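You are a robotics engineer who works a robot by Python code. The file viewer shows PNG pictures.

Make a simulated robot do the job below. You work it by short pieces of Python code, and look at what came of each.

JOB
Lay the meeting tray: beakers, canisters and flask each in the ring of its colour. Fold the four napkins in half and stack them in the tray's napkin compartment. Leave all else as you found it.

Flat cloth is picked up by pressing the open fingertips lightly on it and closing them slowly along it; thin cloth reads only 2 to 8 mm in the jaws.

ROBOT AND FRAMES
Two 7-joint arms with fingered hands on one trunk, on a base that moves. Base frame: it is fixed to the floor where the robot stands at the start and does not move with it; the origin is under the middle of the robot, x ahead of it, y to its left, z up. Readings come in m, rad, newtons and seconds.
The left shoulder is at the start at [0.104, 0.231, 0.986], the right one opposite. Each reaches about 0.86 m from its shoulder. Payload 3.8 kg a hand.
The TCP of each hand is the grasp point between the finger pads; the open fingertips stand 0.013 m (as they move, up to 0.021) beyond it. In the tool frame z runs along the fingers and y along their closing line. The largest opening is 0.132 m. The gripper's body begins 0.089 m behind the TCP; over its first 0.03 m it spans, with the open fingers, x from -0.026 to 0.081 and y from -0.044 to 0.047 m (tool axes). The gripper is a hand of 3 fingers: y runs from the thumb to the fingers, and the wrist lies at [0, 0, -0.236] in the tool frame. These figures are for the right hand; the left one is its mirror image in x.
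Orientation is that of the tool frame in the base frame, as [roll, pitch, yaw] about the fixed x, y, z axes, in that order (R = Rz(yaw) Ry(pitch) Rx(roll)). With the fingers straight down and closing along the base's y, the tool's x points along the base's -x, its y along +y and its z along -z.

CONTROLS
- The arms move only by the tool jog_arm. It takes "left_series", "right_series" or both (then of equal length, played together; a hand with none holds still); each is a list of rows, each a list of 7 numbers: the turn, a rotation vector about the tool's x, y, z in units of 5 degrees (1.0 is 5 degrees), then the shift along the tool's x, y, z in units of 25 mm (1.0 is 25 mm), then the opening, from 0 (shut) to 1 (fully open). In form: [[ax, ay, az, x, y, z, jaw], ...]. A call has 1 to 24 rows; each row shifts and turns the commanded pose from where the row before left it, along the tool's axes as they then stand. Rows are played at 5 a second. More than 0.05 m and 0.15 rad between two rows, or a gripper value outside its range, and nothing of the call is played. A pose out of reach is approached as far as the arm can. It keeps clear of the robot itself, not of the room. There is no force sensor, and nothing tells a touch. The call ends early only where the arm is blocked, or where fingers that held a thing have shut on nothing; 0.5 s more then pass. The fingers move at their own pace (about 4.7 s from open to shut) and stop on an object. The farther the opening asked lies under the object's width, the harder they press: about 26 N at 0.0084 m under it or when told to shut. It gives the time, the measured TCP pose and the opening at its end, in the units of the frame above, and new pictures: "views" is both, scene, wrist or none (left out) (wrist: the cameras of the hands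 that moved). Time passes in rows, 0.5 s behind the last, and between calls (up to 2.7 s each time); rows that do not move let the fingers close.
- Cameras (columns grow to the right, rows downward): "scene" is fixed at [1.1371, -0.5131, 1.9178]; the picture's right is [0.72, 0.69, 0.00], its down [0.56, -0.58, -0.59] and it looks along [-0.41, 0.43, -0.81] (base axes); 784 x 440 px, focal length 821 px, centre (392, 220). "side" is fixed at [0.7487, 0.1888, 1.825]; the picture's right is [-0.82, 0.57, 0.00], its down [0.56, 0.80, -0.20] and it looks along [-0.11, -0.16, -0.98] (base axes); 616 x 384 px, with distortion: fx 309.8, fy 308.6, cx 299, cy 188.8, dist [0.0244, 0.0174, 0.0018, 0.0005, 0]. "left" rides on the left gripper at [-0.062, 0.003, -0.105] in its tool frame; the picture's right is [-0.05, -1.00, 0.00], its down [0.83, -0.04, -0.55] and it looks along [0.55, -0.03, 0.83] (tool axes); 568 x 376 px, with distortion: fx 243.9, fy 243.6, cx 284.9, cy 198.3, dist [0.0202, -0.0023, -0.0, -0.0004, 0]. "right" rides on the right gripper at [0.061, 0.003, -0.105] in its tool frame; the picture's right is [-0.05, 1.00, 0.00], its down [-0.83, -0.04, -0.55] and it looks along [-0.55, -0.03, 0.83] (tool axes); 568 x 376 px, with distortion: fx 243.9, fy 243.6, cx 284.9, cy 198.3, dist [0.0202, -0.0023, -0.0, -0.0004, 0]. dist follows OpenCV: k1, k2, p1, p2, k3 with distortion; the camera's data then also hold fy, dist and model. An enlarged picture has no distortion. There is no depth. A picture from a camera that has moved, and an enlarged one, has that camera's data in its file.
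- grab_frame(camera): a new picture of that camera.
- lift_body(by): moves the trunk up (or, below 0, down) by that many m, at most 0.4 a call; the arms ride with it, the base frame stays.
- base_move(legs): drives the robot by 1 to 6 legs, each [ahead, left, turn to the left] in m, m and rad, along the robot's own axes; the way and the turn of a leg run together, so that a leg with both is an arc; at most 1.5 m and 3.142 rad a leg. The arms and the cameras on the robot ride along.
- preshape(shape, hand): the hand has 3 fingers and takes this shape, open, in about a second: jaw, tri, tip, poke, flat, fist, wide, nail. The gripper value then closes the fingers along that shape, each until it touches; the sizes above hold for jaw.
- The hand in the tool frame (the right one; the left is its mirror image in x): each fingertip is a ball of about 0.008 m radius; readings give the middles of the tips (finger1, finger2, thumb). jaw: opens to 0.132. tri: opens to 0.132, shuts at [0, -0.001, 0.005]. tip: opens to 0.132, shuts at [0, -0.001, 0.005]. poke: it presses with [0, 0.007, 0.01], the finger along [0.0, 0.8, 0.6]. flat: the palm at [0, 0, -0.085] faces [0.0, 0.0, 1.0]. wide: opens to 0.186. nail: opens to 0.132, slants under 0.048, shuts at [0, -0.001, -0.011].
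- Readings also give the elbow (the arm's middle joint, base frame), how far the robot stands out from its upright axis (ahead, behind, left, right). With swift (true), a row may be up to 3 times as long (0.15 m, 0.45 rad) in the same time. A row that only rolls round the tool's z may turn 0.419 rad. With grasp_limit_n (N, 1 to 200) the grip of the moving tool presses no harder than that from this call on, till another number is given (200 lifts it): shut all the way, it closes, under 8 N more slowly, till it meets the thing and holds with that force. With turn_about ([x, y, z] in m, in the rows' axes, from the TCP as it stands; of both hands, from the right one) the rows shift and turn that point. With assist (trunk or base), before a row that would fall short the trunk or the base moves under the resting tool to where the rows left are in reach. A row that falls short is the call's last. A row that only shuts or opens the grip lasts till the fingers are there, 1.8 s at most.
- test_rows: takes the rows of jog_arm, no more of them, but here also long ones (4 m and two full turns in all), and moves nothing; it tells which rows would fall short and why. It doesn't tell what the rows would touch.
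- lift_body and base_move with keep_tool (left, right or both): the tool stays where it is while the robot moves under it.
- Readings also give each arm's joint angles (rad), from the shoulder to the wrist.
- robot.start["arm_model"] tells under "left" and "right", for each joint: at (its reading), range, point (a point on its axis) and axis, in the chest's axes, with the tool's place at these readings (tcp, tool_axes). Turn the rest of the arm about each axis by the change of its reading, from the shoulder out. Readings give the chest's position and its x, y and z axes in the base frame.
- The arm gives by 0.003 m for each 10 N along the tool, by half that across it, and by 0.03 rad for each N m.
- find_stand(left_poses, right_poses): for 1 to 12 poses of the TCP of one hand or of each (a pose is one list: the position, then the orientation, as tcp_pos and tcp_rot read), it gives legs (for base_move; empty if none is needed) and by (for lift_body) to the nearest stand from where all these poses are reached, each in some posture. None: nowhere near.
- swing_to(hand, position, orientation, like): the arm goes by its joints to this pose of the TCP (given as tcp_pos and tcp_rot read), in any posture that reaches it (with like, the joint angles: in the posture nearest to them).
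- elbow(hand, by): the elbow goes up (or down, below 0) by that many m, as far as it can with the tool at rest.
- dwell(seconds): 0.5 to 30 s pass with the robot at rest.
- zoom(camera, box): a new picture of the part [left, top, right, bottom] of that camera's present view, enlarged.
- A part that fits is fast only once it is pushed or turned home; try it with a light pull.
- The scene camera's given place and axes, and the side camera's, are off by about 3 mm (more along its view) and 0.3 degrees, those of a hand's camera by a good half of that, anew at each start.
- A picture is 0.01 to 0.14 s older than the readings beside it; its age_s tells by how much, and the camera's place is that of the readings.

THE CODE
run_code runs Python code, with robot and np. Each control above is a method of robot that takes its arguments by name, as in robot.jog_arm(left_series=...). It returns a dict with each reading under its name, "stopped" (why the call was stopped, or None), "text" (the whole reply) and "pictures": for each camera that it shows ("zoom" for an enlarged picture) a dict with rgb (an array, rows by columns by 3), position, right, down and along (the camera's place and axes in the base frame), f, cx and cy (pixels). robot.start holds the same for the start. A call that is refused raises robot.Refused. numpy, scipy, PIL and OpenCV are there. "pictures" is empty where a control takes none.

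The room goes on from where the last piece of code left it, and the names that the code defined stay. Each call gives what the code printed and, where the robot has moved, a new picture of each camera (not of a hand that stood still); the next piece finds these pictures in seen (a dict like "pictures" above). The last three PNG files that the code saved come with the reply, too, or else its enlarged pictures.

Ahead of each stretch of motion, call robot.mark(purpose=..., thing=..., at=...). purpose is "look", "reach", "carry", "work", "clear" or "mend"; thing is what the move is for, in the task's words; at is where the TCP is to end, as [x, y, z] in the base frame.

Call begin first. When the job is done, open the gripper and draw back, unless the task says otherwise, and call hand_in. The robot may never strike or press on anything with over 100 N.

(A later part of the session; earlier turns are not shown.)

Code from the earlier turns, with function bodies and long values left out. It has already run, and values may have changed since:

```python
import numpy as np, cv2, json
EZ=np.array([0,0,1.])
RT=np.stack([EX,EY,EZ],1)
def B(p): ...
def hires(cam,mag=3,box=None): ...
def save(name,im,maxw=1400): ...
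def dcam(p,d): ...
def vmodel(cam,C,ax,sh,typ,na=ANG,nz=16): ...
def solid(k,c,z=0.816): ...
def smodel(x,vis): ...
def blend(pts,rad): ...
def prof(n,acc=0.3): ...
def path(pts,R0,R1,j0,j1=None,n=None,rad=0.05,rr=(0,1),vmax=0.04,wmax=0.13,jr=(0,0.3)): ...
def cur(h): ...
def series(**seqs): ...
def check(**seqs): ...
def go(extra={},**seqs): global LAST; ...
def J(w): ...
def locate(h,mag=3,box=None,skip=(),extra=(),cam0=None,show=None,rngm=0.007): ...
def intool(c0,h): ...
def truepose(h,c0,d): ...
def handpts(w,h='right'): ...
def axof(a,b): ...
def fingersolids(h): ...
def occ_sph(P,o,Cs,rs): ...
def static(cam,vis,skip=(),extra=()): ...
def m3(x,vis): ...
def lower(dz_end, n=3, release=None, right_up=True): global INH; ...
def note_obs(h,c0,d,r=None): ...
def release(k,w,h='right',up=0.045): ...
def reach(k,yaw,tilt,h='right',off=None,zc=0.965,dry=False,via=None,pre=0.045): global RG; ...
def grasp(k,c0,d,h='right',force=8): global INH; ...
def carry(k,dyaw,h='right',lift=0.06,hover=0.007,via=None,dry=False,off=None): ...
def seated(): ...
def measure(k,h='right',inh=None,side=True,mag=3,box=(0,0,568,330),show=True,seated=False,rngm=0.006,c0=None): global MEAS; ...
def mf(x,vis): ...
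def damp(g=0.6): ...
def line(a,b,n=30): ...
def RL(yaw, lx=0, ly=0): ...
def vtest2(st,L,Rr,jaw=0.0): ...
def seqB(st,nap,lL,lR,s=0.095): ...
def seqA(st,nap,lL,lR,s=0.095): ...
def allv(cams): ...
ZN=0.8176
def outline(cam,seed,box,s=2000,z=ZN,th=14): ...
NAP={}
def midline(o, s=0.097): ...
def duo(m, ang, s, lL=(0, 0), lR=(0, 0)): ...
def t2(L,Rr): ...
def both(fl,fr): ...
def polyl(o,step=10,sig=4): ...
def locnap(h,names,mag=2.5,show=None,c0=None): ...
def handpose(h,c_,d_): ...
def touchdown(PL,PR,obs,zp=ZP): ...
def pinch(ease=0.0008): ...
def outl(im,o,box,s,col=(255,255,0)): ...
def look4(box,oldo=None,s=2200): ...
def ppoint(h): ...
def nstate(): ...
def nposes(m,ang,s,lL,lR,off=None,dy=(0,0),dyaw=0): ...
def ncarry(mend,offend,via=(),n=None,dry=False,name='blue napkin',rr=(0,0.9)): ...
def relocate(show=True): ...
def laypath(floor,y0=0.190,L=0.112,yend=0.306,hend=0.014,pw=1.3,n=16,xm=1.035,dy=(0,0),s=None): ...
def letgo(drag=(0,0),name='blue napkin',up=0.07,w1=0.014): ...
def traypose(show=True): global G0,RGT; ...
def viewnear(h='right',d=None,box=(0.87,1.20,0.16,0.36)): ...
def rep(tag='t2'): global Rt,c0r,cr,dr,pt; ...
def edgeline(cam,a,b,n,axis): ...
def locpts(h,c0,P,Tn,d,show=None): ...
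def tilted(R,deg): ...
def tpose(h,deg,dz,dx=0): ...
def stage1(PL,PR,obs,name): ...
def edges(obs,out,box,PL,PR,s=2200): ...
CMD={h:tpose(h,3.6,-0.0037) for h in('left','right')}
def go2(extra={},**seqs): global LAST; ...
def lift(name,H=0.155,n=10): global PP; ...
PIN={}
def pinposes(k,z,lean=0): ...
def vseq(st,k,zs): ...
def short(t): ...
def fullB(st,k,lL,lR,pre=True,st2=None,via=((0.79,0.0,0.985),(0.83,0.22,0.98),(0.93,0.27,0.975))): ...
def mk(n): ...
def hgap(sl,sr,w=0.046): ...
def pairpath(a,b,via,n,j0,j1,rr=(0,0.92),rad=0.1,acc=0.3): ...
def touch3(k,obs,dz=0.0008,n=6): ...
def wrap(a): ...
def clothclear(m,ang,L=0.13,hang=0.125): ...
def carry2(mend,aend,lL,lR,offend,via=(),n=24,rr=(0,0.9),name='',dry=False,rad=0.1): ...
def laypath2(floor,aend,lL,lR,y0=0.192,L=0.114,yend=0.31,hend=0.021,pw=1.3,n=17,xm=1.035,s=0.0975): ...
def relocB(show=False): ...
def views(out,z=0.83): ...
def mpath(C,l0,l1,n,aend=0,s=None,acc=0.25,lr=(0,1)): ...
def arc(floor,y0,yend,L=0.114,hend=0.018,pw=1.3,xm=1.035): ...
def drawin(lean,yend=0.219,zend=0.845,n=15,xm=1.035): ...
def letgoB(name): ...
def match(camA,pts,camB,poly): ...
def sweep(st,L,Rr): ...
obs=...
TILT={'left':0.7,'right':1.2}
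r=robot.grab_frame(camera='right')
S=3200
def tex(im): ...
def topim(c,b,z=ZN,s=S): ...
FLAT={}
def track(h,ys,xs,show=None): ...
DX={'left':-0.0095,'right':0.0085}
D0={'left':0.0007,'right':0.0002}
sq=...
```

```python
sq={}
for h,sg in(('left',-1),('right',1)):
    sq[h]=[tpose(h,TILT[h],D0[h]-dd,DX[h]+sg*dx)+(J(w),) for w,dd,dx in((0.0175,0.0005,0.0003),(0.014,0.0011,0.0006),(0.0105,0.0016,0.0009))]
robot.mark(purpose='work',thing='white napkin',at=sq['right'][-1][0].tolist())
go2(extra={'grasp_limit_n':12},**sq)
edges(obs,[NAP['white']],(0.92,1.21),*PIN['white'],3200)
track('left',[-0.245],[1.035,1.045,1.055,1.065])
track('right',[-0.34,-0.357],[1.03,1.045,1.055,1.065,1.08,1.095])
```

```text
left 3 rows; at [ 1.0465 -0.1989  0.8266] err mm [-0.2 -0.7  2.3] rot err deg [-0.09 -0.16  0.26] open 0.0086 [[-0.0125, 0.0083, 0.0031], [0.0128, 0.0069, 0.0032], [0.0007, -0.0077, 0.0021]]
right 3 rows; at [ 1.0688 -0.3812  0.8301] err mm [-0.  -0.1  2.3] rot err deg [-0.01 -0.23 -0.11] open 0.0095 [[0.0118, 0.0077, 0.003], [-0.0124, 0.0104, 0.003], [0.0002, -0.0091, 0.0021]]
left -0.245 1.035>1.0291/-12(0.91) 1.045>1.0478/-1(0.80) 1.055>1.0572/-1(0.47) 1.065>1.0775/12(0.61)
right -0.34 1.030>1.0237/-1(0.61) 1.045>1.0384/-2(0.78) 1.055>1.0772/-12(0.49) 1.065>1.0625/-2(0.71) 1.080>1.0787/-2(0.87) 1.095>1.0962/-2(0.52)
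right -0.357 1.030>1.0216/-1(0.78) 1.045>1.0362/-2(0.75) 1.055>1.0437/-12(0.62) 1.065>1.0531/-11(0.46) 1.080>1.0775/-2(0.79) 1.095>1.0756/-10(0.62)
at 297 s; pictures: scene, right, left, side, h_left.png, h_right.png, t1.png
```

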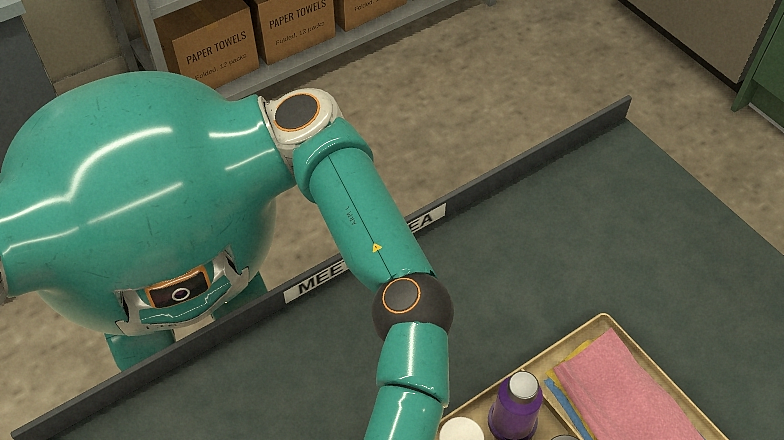

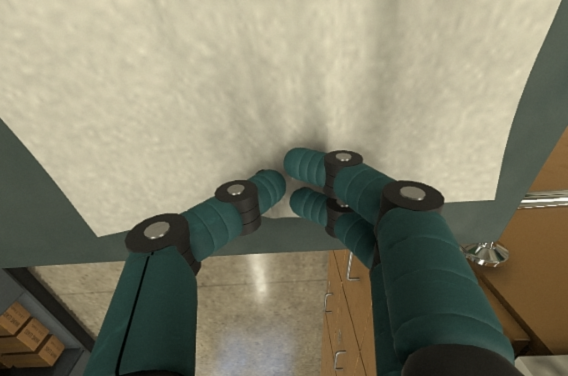

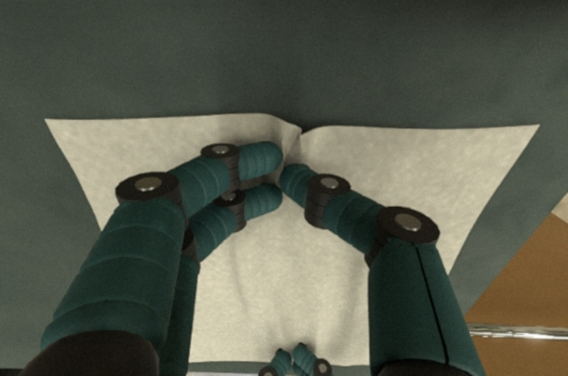

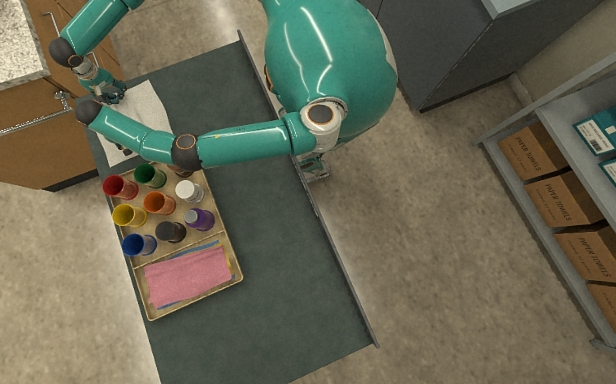

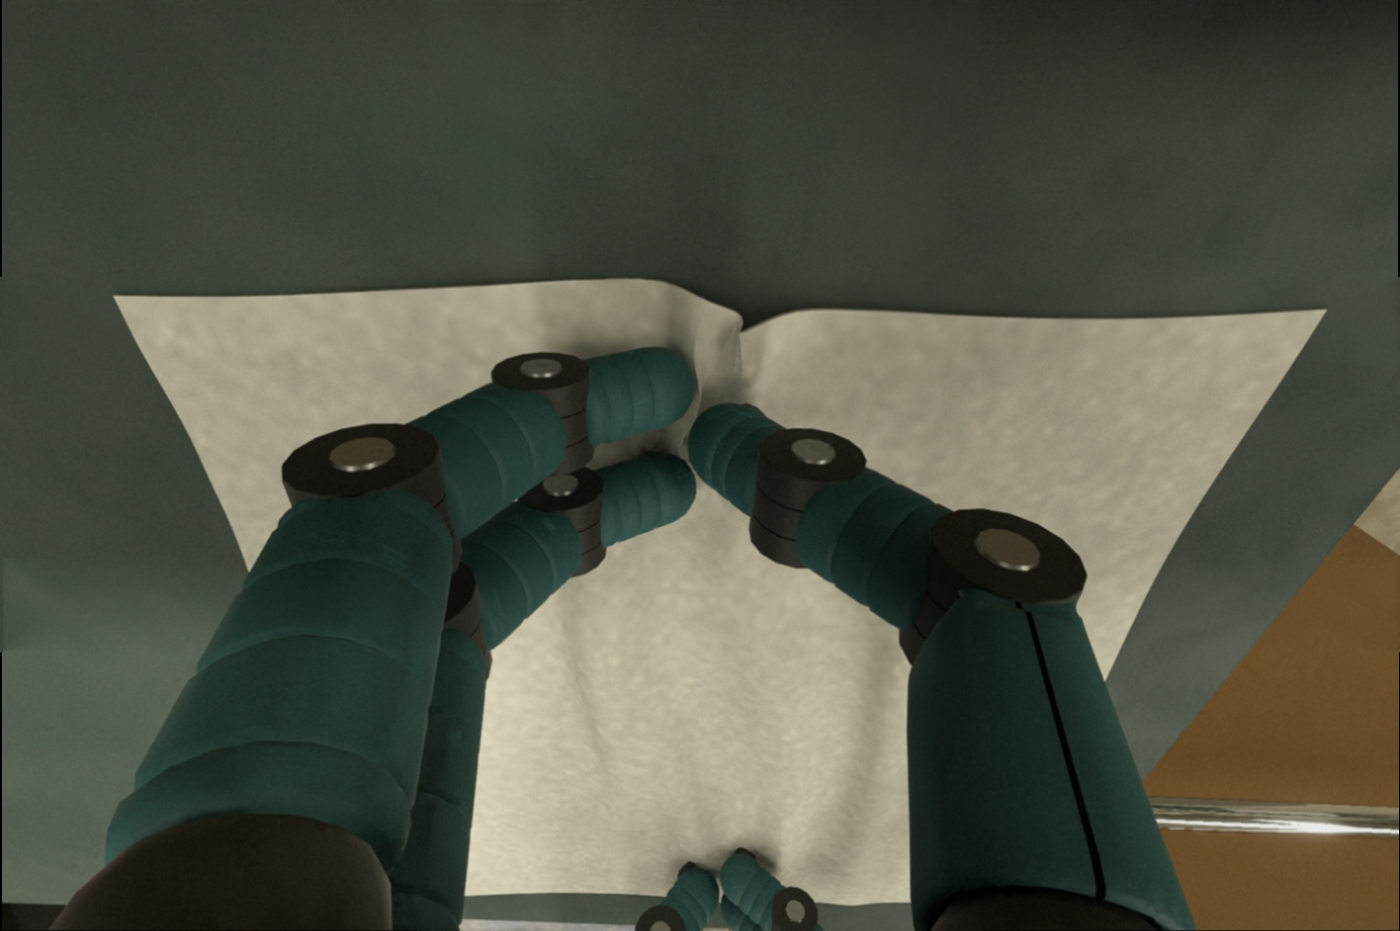

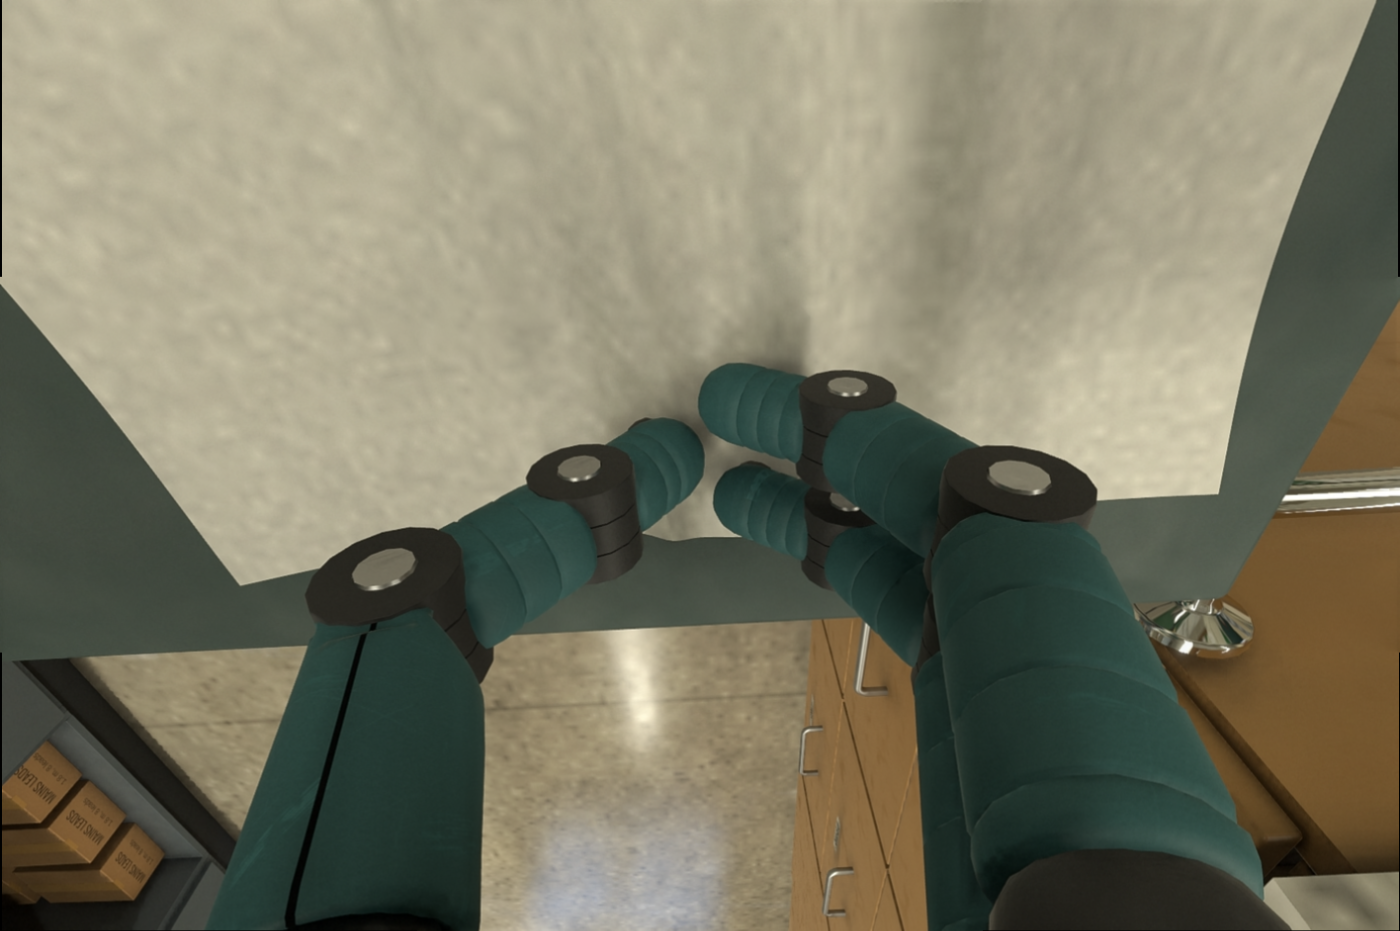

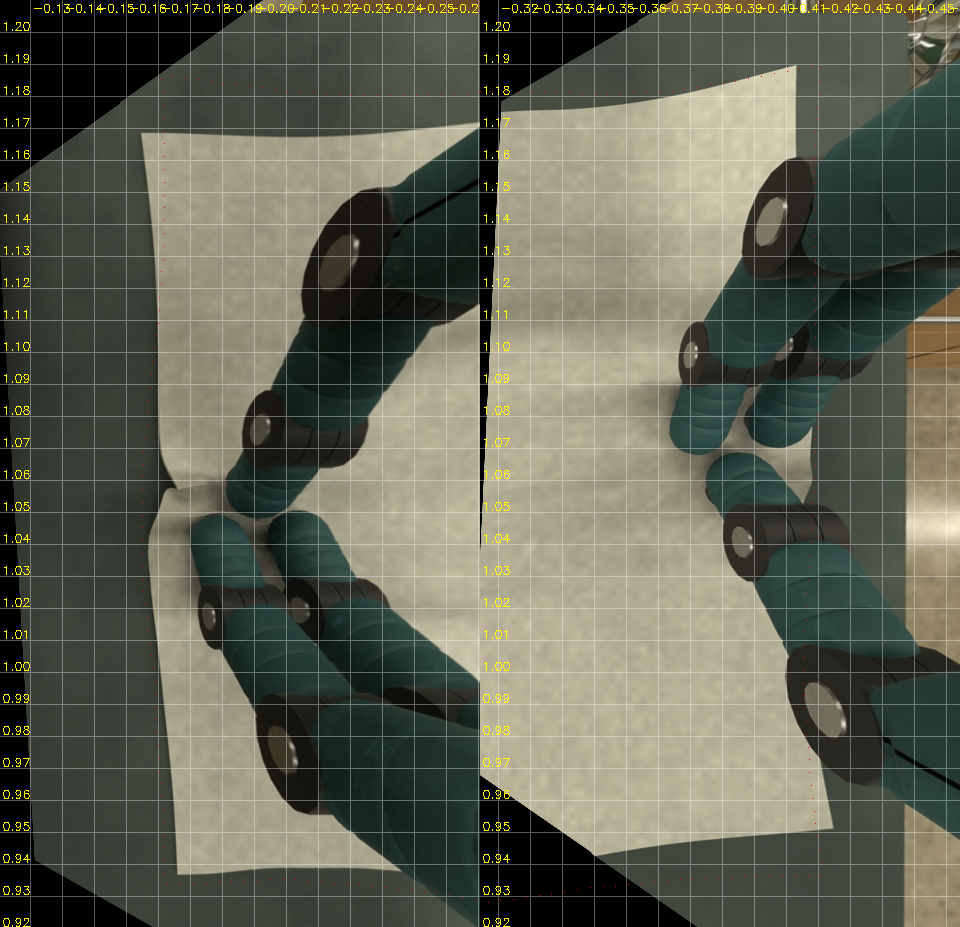

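```python
a=robot.zoom(camera='left',box=[215,105,365,235])['pictures']['zoom']['rgb']
b=robot.zoom(camera='right',box=[215,130,365,235])['pictures']['zoom']['rgb']
c=robot.zoom(camera='left',box=[250,325,350,376])['pictures']['zoom']['rgb']
def enh(a,s=2): 
    a=cv2.resize(a,None,fx=s,fy=s,interpolation=cv2.INTER_CUBIC);return (255*(a/255.)**0.75).astype(np.uint8)
save('t1',enh(a));save('t2',enh(b));save('t3',enh(c))
```

```text
at 297 s; pictures: t1.png, t2.png, t3.png
```

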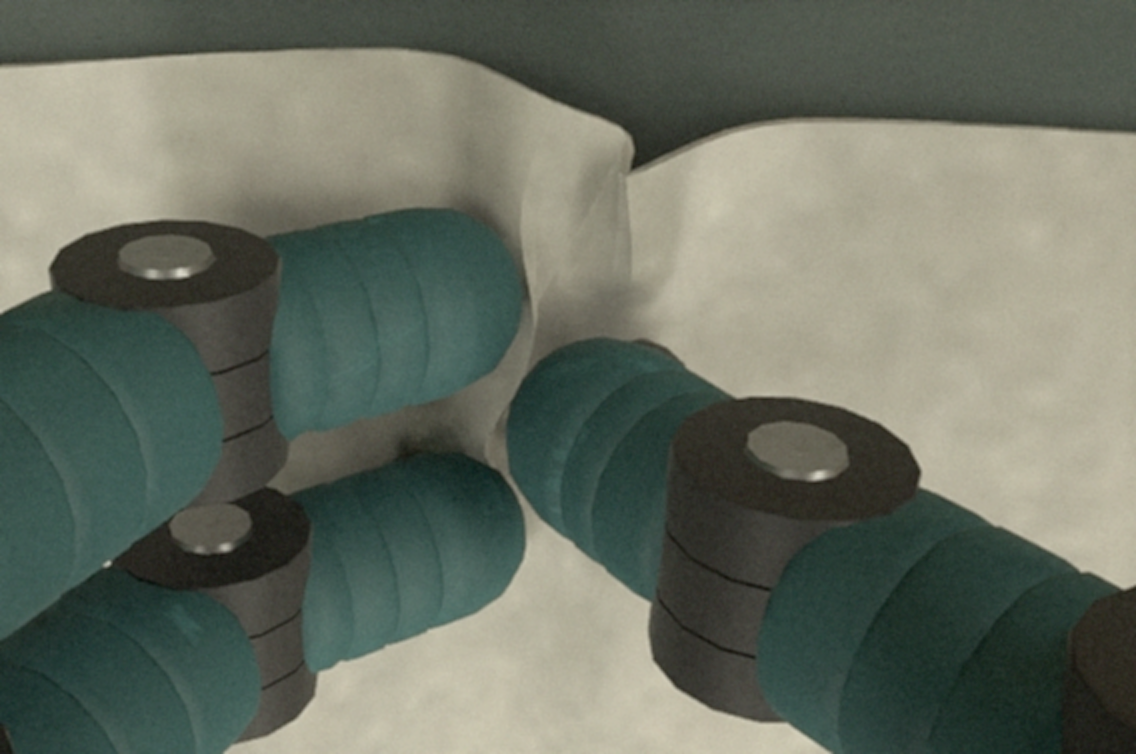

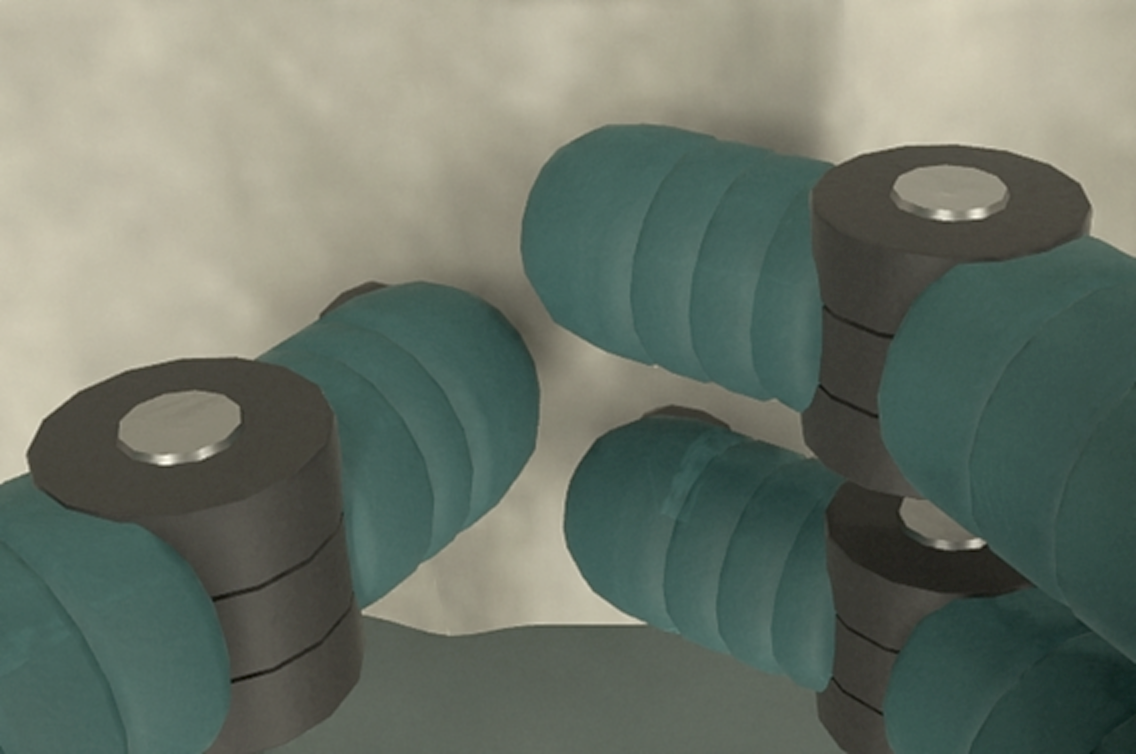

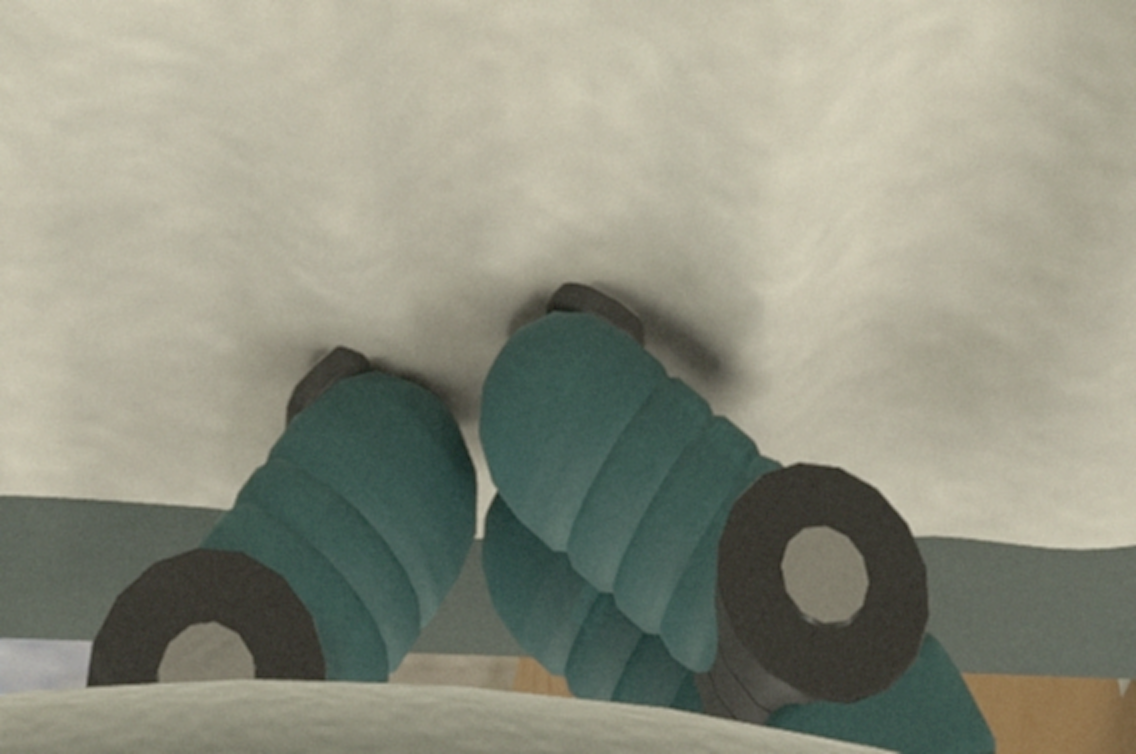

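```python
h='right'
sq={h:[tpose(h,TILT[h],dz,dx)+(J(w),) for dz,dx,w in((0.0025,0.0094,0.012),(0.006,0.0105,0.018),(0.0078,0.0125,0.024),(0.0078,0.0150,0.027),(0.007,0.0165,0.027))]}
robot.mark(purpose='mend',thing='white napkin',at=sq['right'][-1][0].tolist())
go2(**sq)
edges(obs,[NAP['white']],(0.92,1.21),*PIN['white'],3200)
track('right',[-0.34,-0.357],[1.03,1.045,1.055,1.065,1.08,1.095])
```

```text
right 5 rows; at [ 1.0753 -0.3815  0.8371] err mm [-0.6 -0.3  0.9] rot err deg [-0.01 -0.18 -0.11] open 0.0276 [[0.0121, 0.0211, 0.0043], [-0.0119, 0.0212, 0.0054], [-0.0005, -0.0227, 0.0041]]
right -0.34 1.030>1.0228/-1(0.54) 1.045>1.0384/-2(0.81) 1.055>1.0503/-12(0.52) 1.065>1.0628/-2(0.74) 1.080>1.0791/-2(0.84) 1.095>1.1113/6(0.48)
right -0.357 1.030>1.0209/-1(0.76) 1.045>1.0362/-2(0.78) 1.055>1.0441/-12(0.52) 1.065>1.0537/-12(0.53) 1.080>1.0778/-2(0.81) 1.095>1.1156/-4(0.49)
at 298 s; pictures: scene, right, side, h_left.png, h_right.png, t1.png
```

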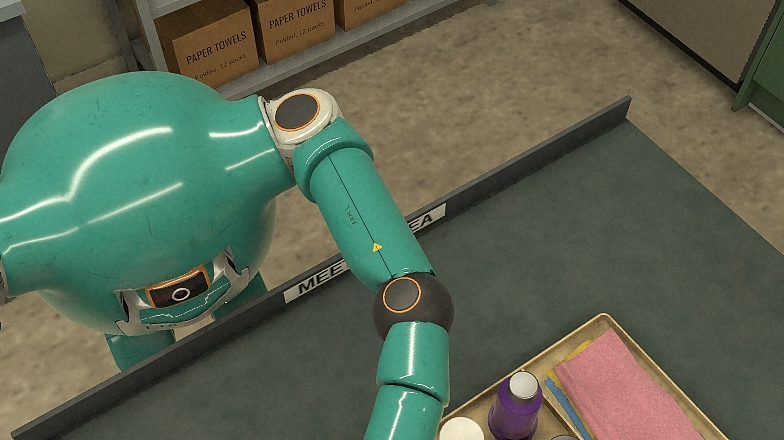

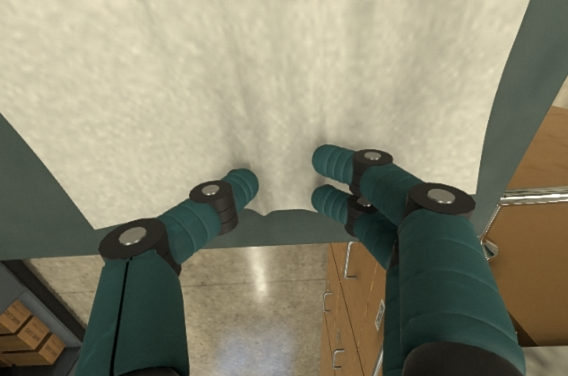

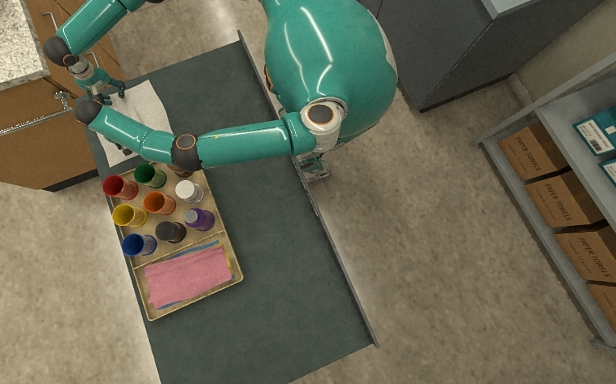

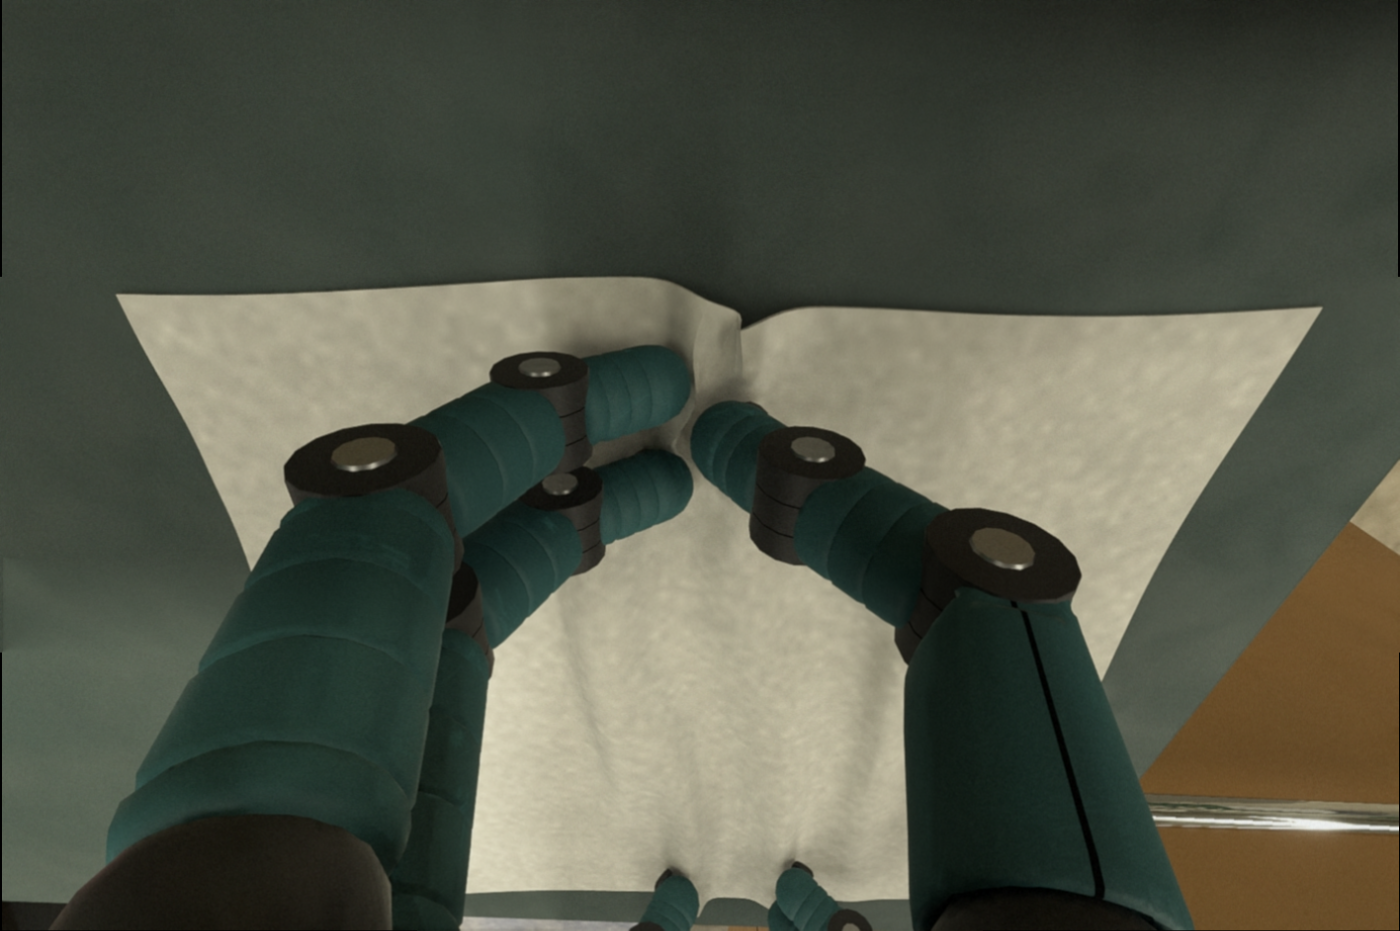

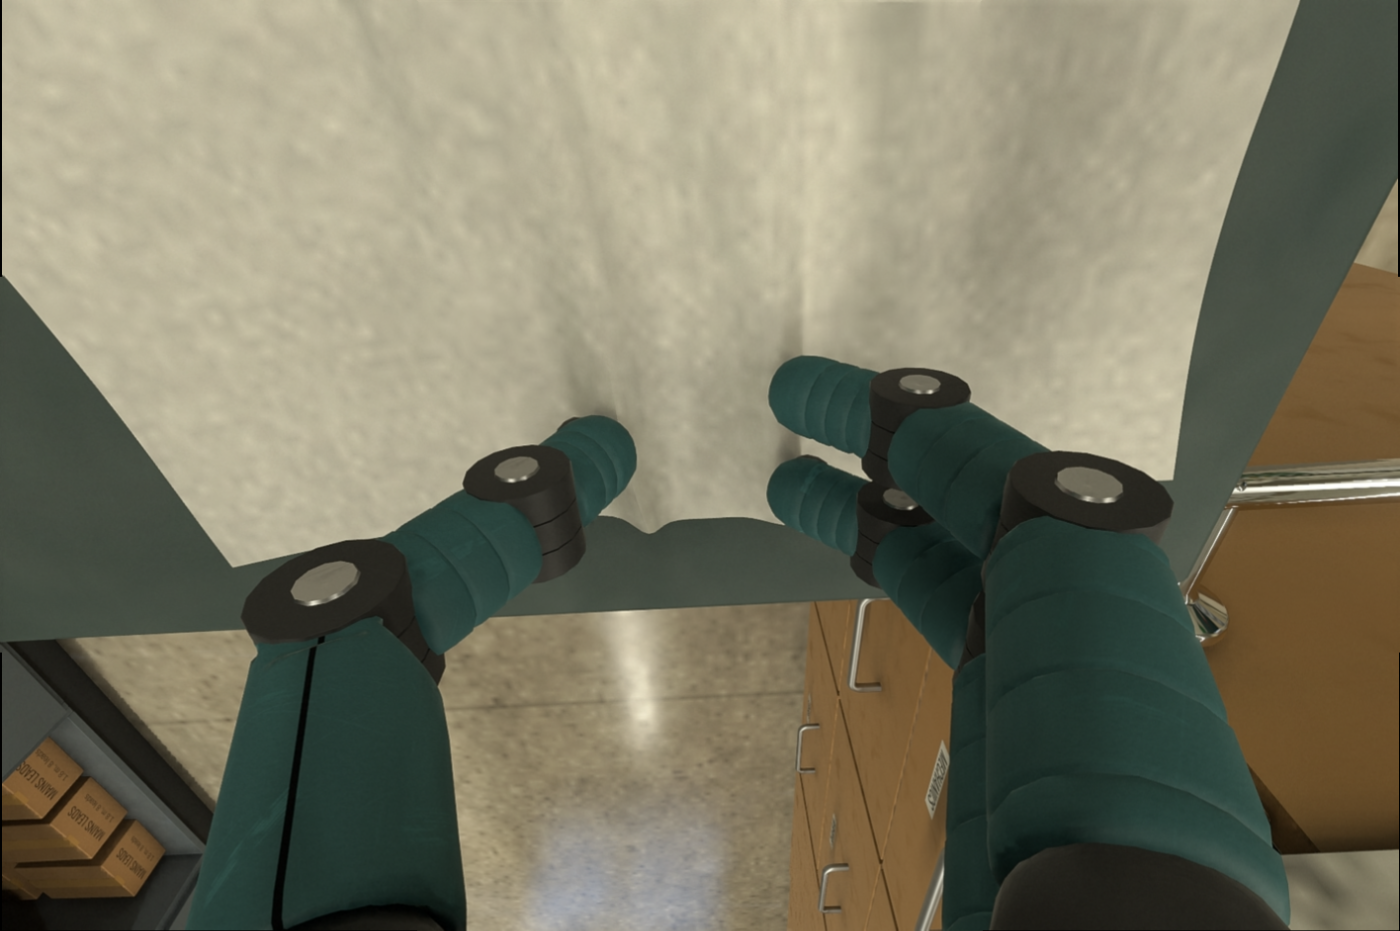

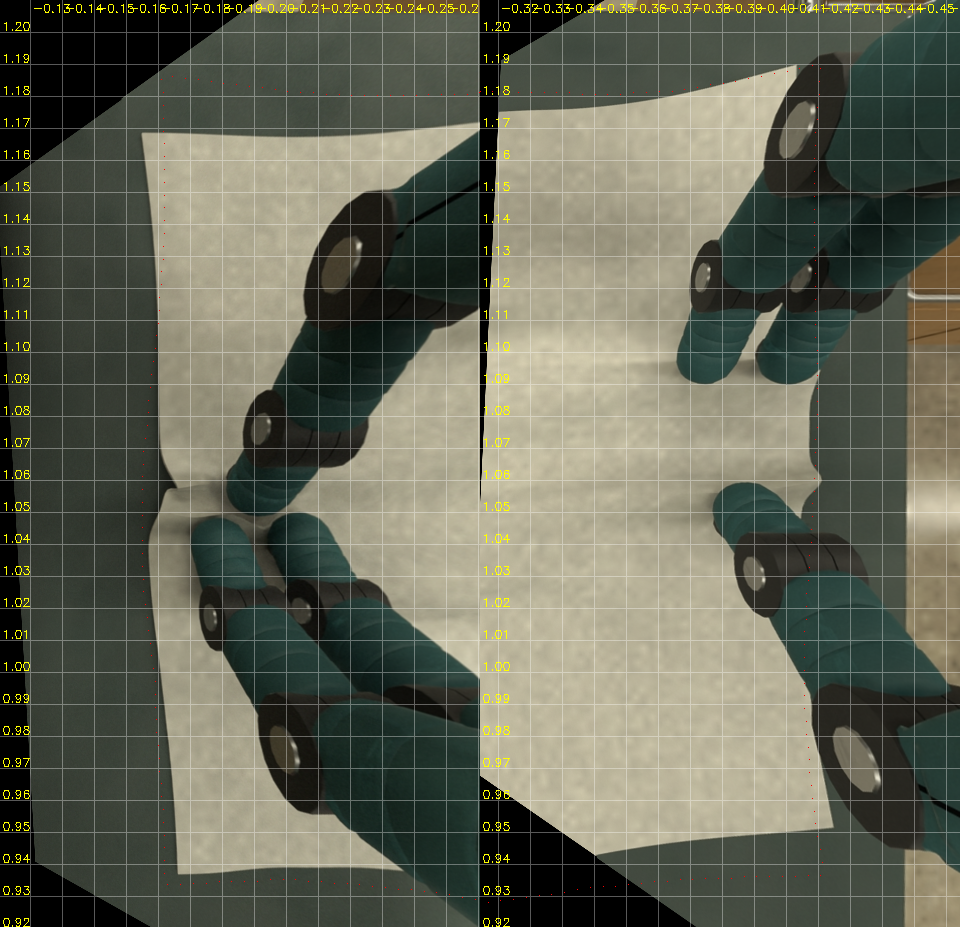

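```python
h='right';DX[h]=0.0215
s1=[tpose(h,TILT[h],dz,dx)+(J(w),) for dz,dx,w in((0.0085,0.0195,0.0235),(0.0075,0.0215,0.0235),(0.0045,0.0215,0.0235),(0.002,0.0215,0.0235),(0.0002,0.0215,0.0235))]
robot.mark(purpose='reach',thing='white napkin',at=s1[-1][0].tolist())
t=check(right=s1);print(t)
if 'every row' in t:
    go2(right=s1)
    s2=[tpose(h,TILT[h],D0[h]-dd,DX[h]+dx)+(J(w),) for w,dd,dx in((0.019,0.0005,0.0004),(0.015,0.0011,0.0008),(0.011,0.0016,0.0012))]
    robot.mark(purpose='work',thing='white napkin',at=s2[-1][0].tolist())
    go2(extra={'grasp_limit_n':12},right=s2)
    edges(obs,[NAP['white']],(0.92,1.21),*PIN['white'],3200)
    track('right',[-0.34,-0.357],[1.03,1.045,1.055,1.065,1.08,1.095,1.11])
```

```text
every row is in reach
right 5 rows; at [ 1.0803 -0.3809  0.8325] err mm [-0.6  0.2  3.1] rot err deg [-0.01 -0.18 -0.11] open 0.0238 [[0.0122, 0.02, 0.0048], [-0.0127, 0.0192, 0.0043], [0.0001, -0.0202, 0.0043]]
right 3 rows; at [ 1.082  -0.381   0.8302] err mm [-0.2  0.2  2.4] rot err deg [-0.   -0.29 -0.11] open 0.0088 [[0.0123, 0.009, 0.0027], [-0.0117, 0.0065, 0.0031], [0.0007, -0.0061, 0.0014]]
right -0.34 1.030>1.0106/3(0.54) 1.045>1.0378/-6(0.51) 1.055>1.0500/-12(0.63) 1.065>1.0759/-12(0.46) 1.080>1.0834/-1(0.65) 1.095>1.0987/-2(0.91) 1.110>1.1147/-2(0.83)
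right -0.357 1.030>1.0331/-5(0.37) 1.045>1.0566/-6(0.45) 1.055>1.0434/-12(0.53) 1.065>1.0531/-11(0.34) 1.080>1.0709/-11(0.54) 1.095>1.0987/-2(0.81) 1.110>1.1147/-2(0.91)
at 301 s; pictures: scene, right, side, h_left.png, h_right.png, t1.png
```

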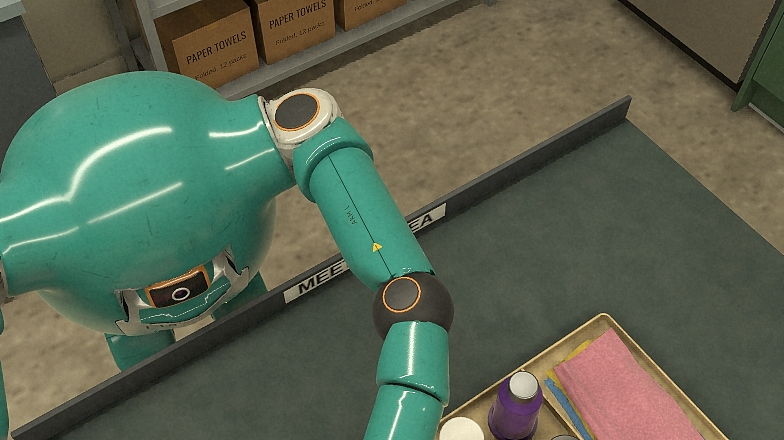

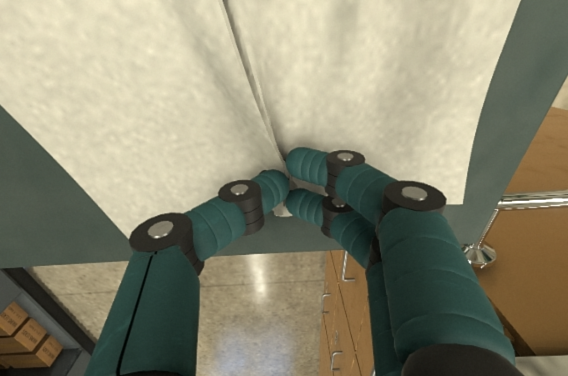

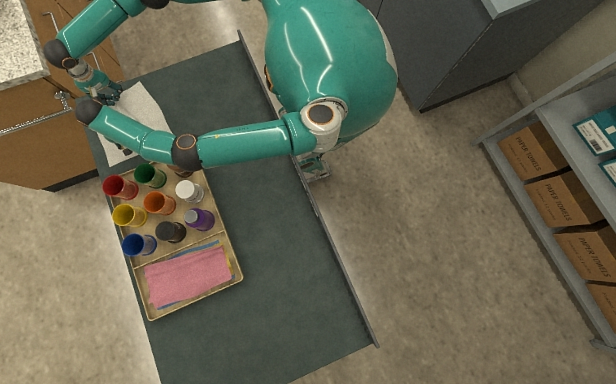

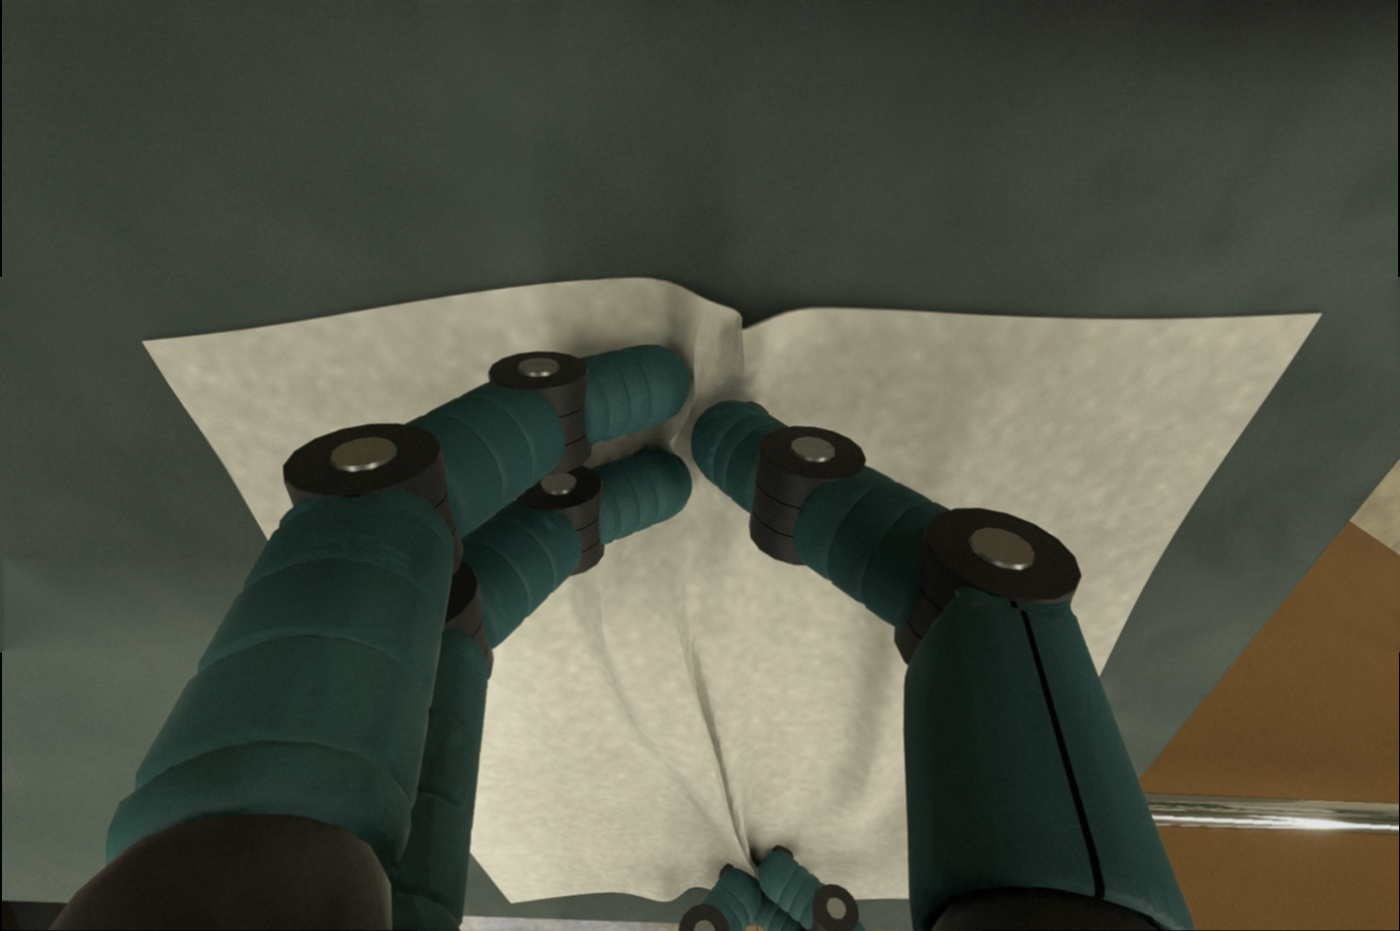

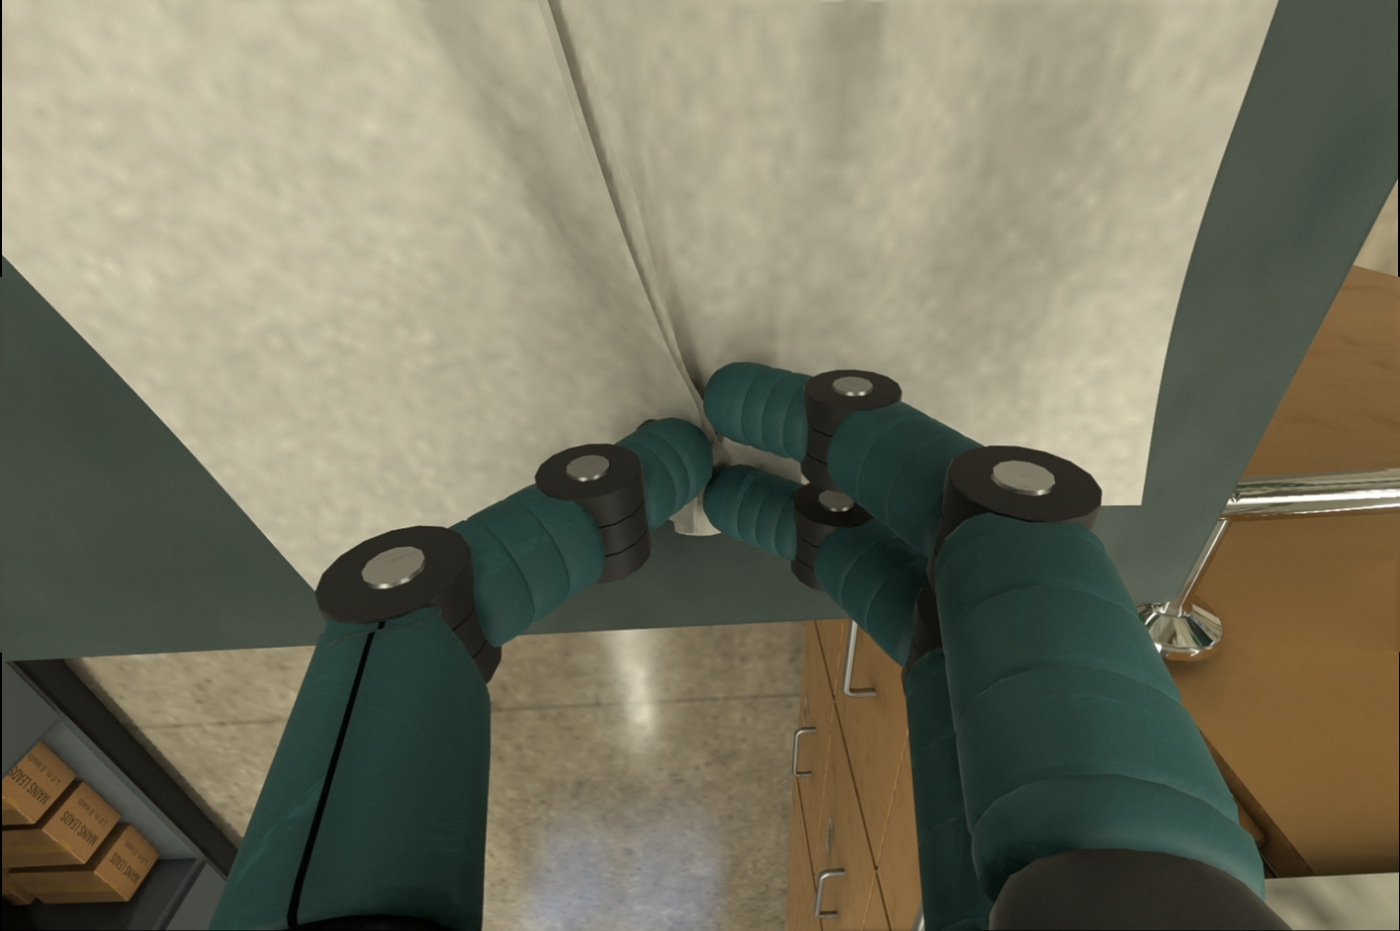

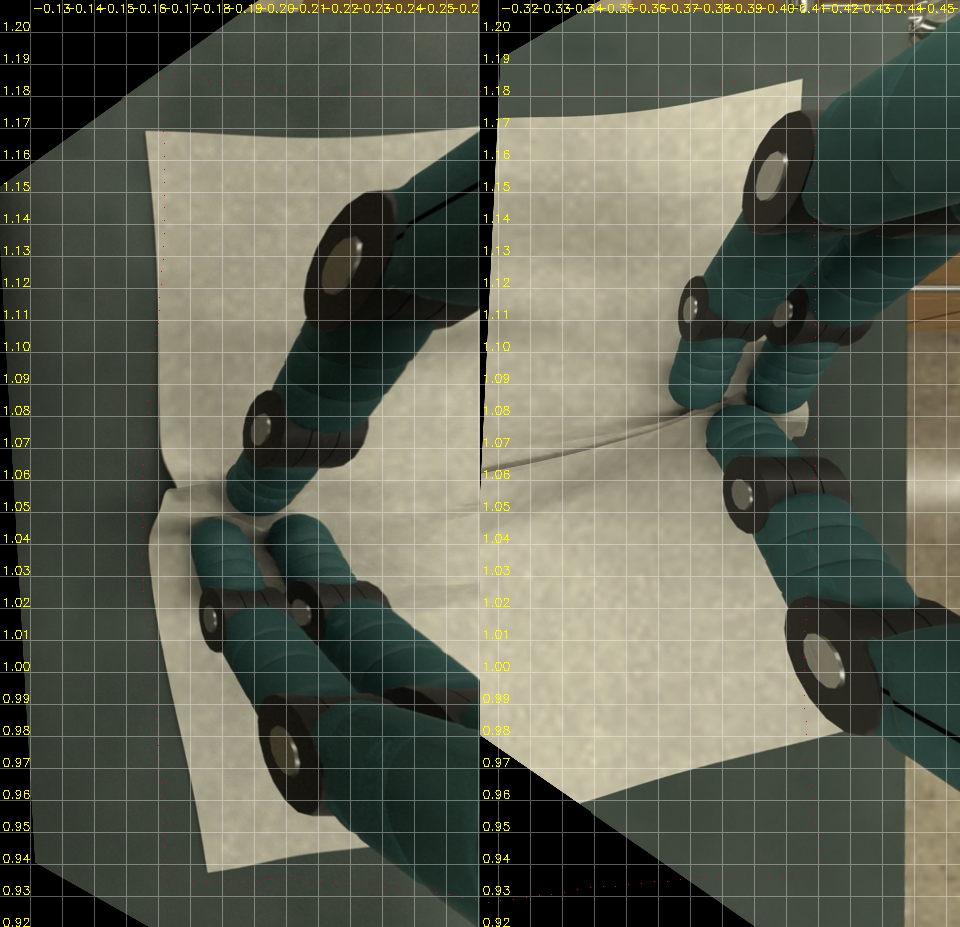

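```python
sq={h:[(CMD[h][0],CMD[h][1],J(0.005)),(CMD[h][0],CMD[h][1],0)] for h in('left','right')}
robot.mark(purpose='work',thing='white napkin',at=(CMD['right'][0]+EZ*0.035).tolist())
go2(extra={'grasp_limit_n':12},**sq)
a=robot.zoom(camera='left',box=[215,105,365,235])['pictures']['zoom']['rgb']
b=robot.zoom(camera='right',box=[215,130,365,235])['pictures']['zoom']['rgb']
save('t1',enh(a));save('t2',enh(b))
```

```text
left 2 rows; at [ 1.0461 -0.199   0.8293] err mm [-0.6 -0.9  5. ] rot err deg [-0.08 -0.27  0.26] open 0.0 [[-0.0126, 0.0063, 0.0063], [0.0121, -0.0004, 0.0038], [-0.0003, -0.0047, 0.0037]]
right 2 rows; at [ 1.0821 -0.3805  0.8311] err mm [-0.1  0.6  3.3] rot err deg [ 0.11 -0.4  -0.11] open 0.003 [[0.0123, 0.0072, 0.0031], [-0.0124, 0.0053, 0.0028], [0.0002, -0.0047, 0.0025]]
at 303 s; pictures: scene, right, left, side, t1.png, t2.png
```

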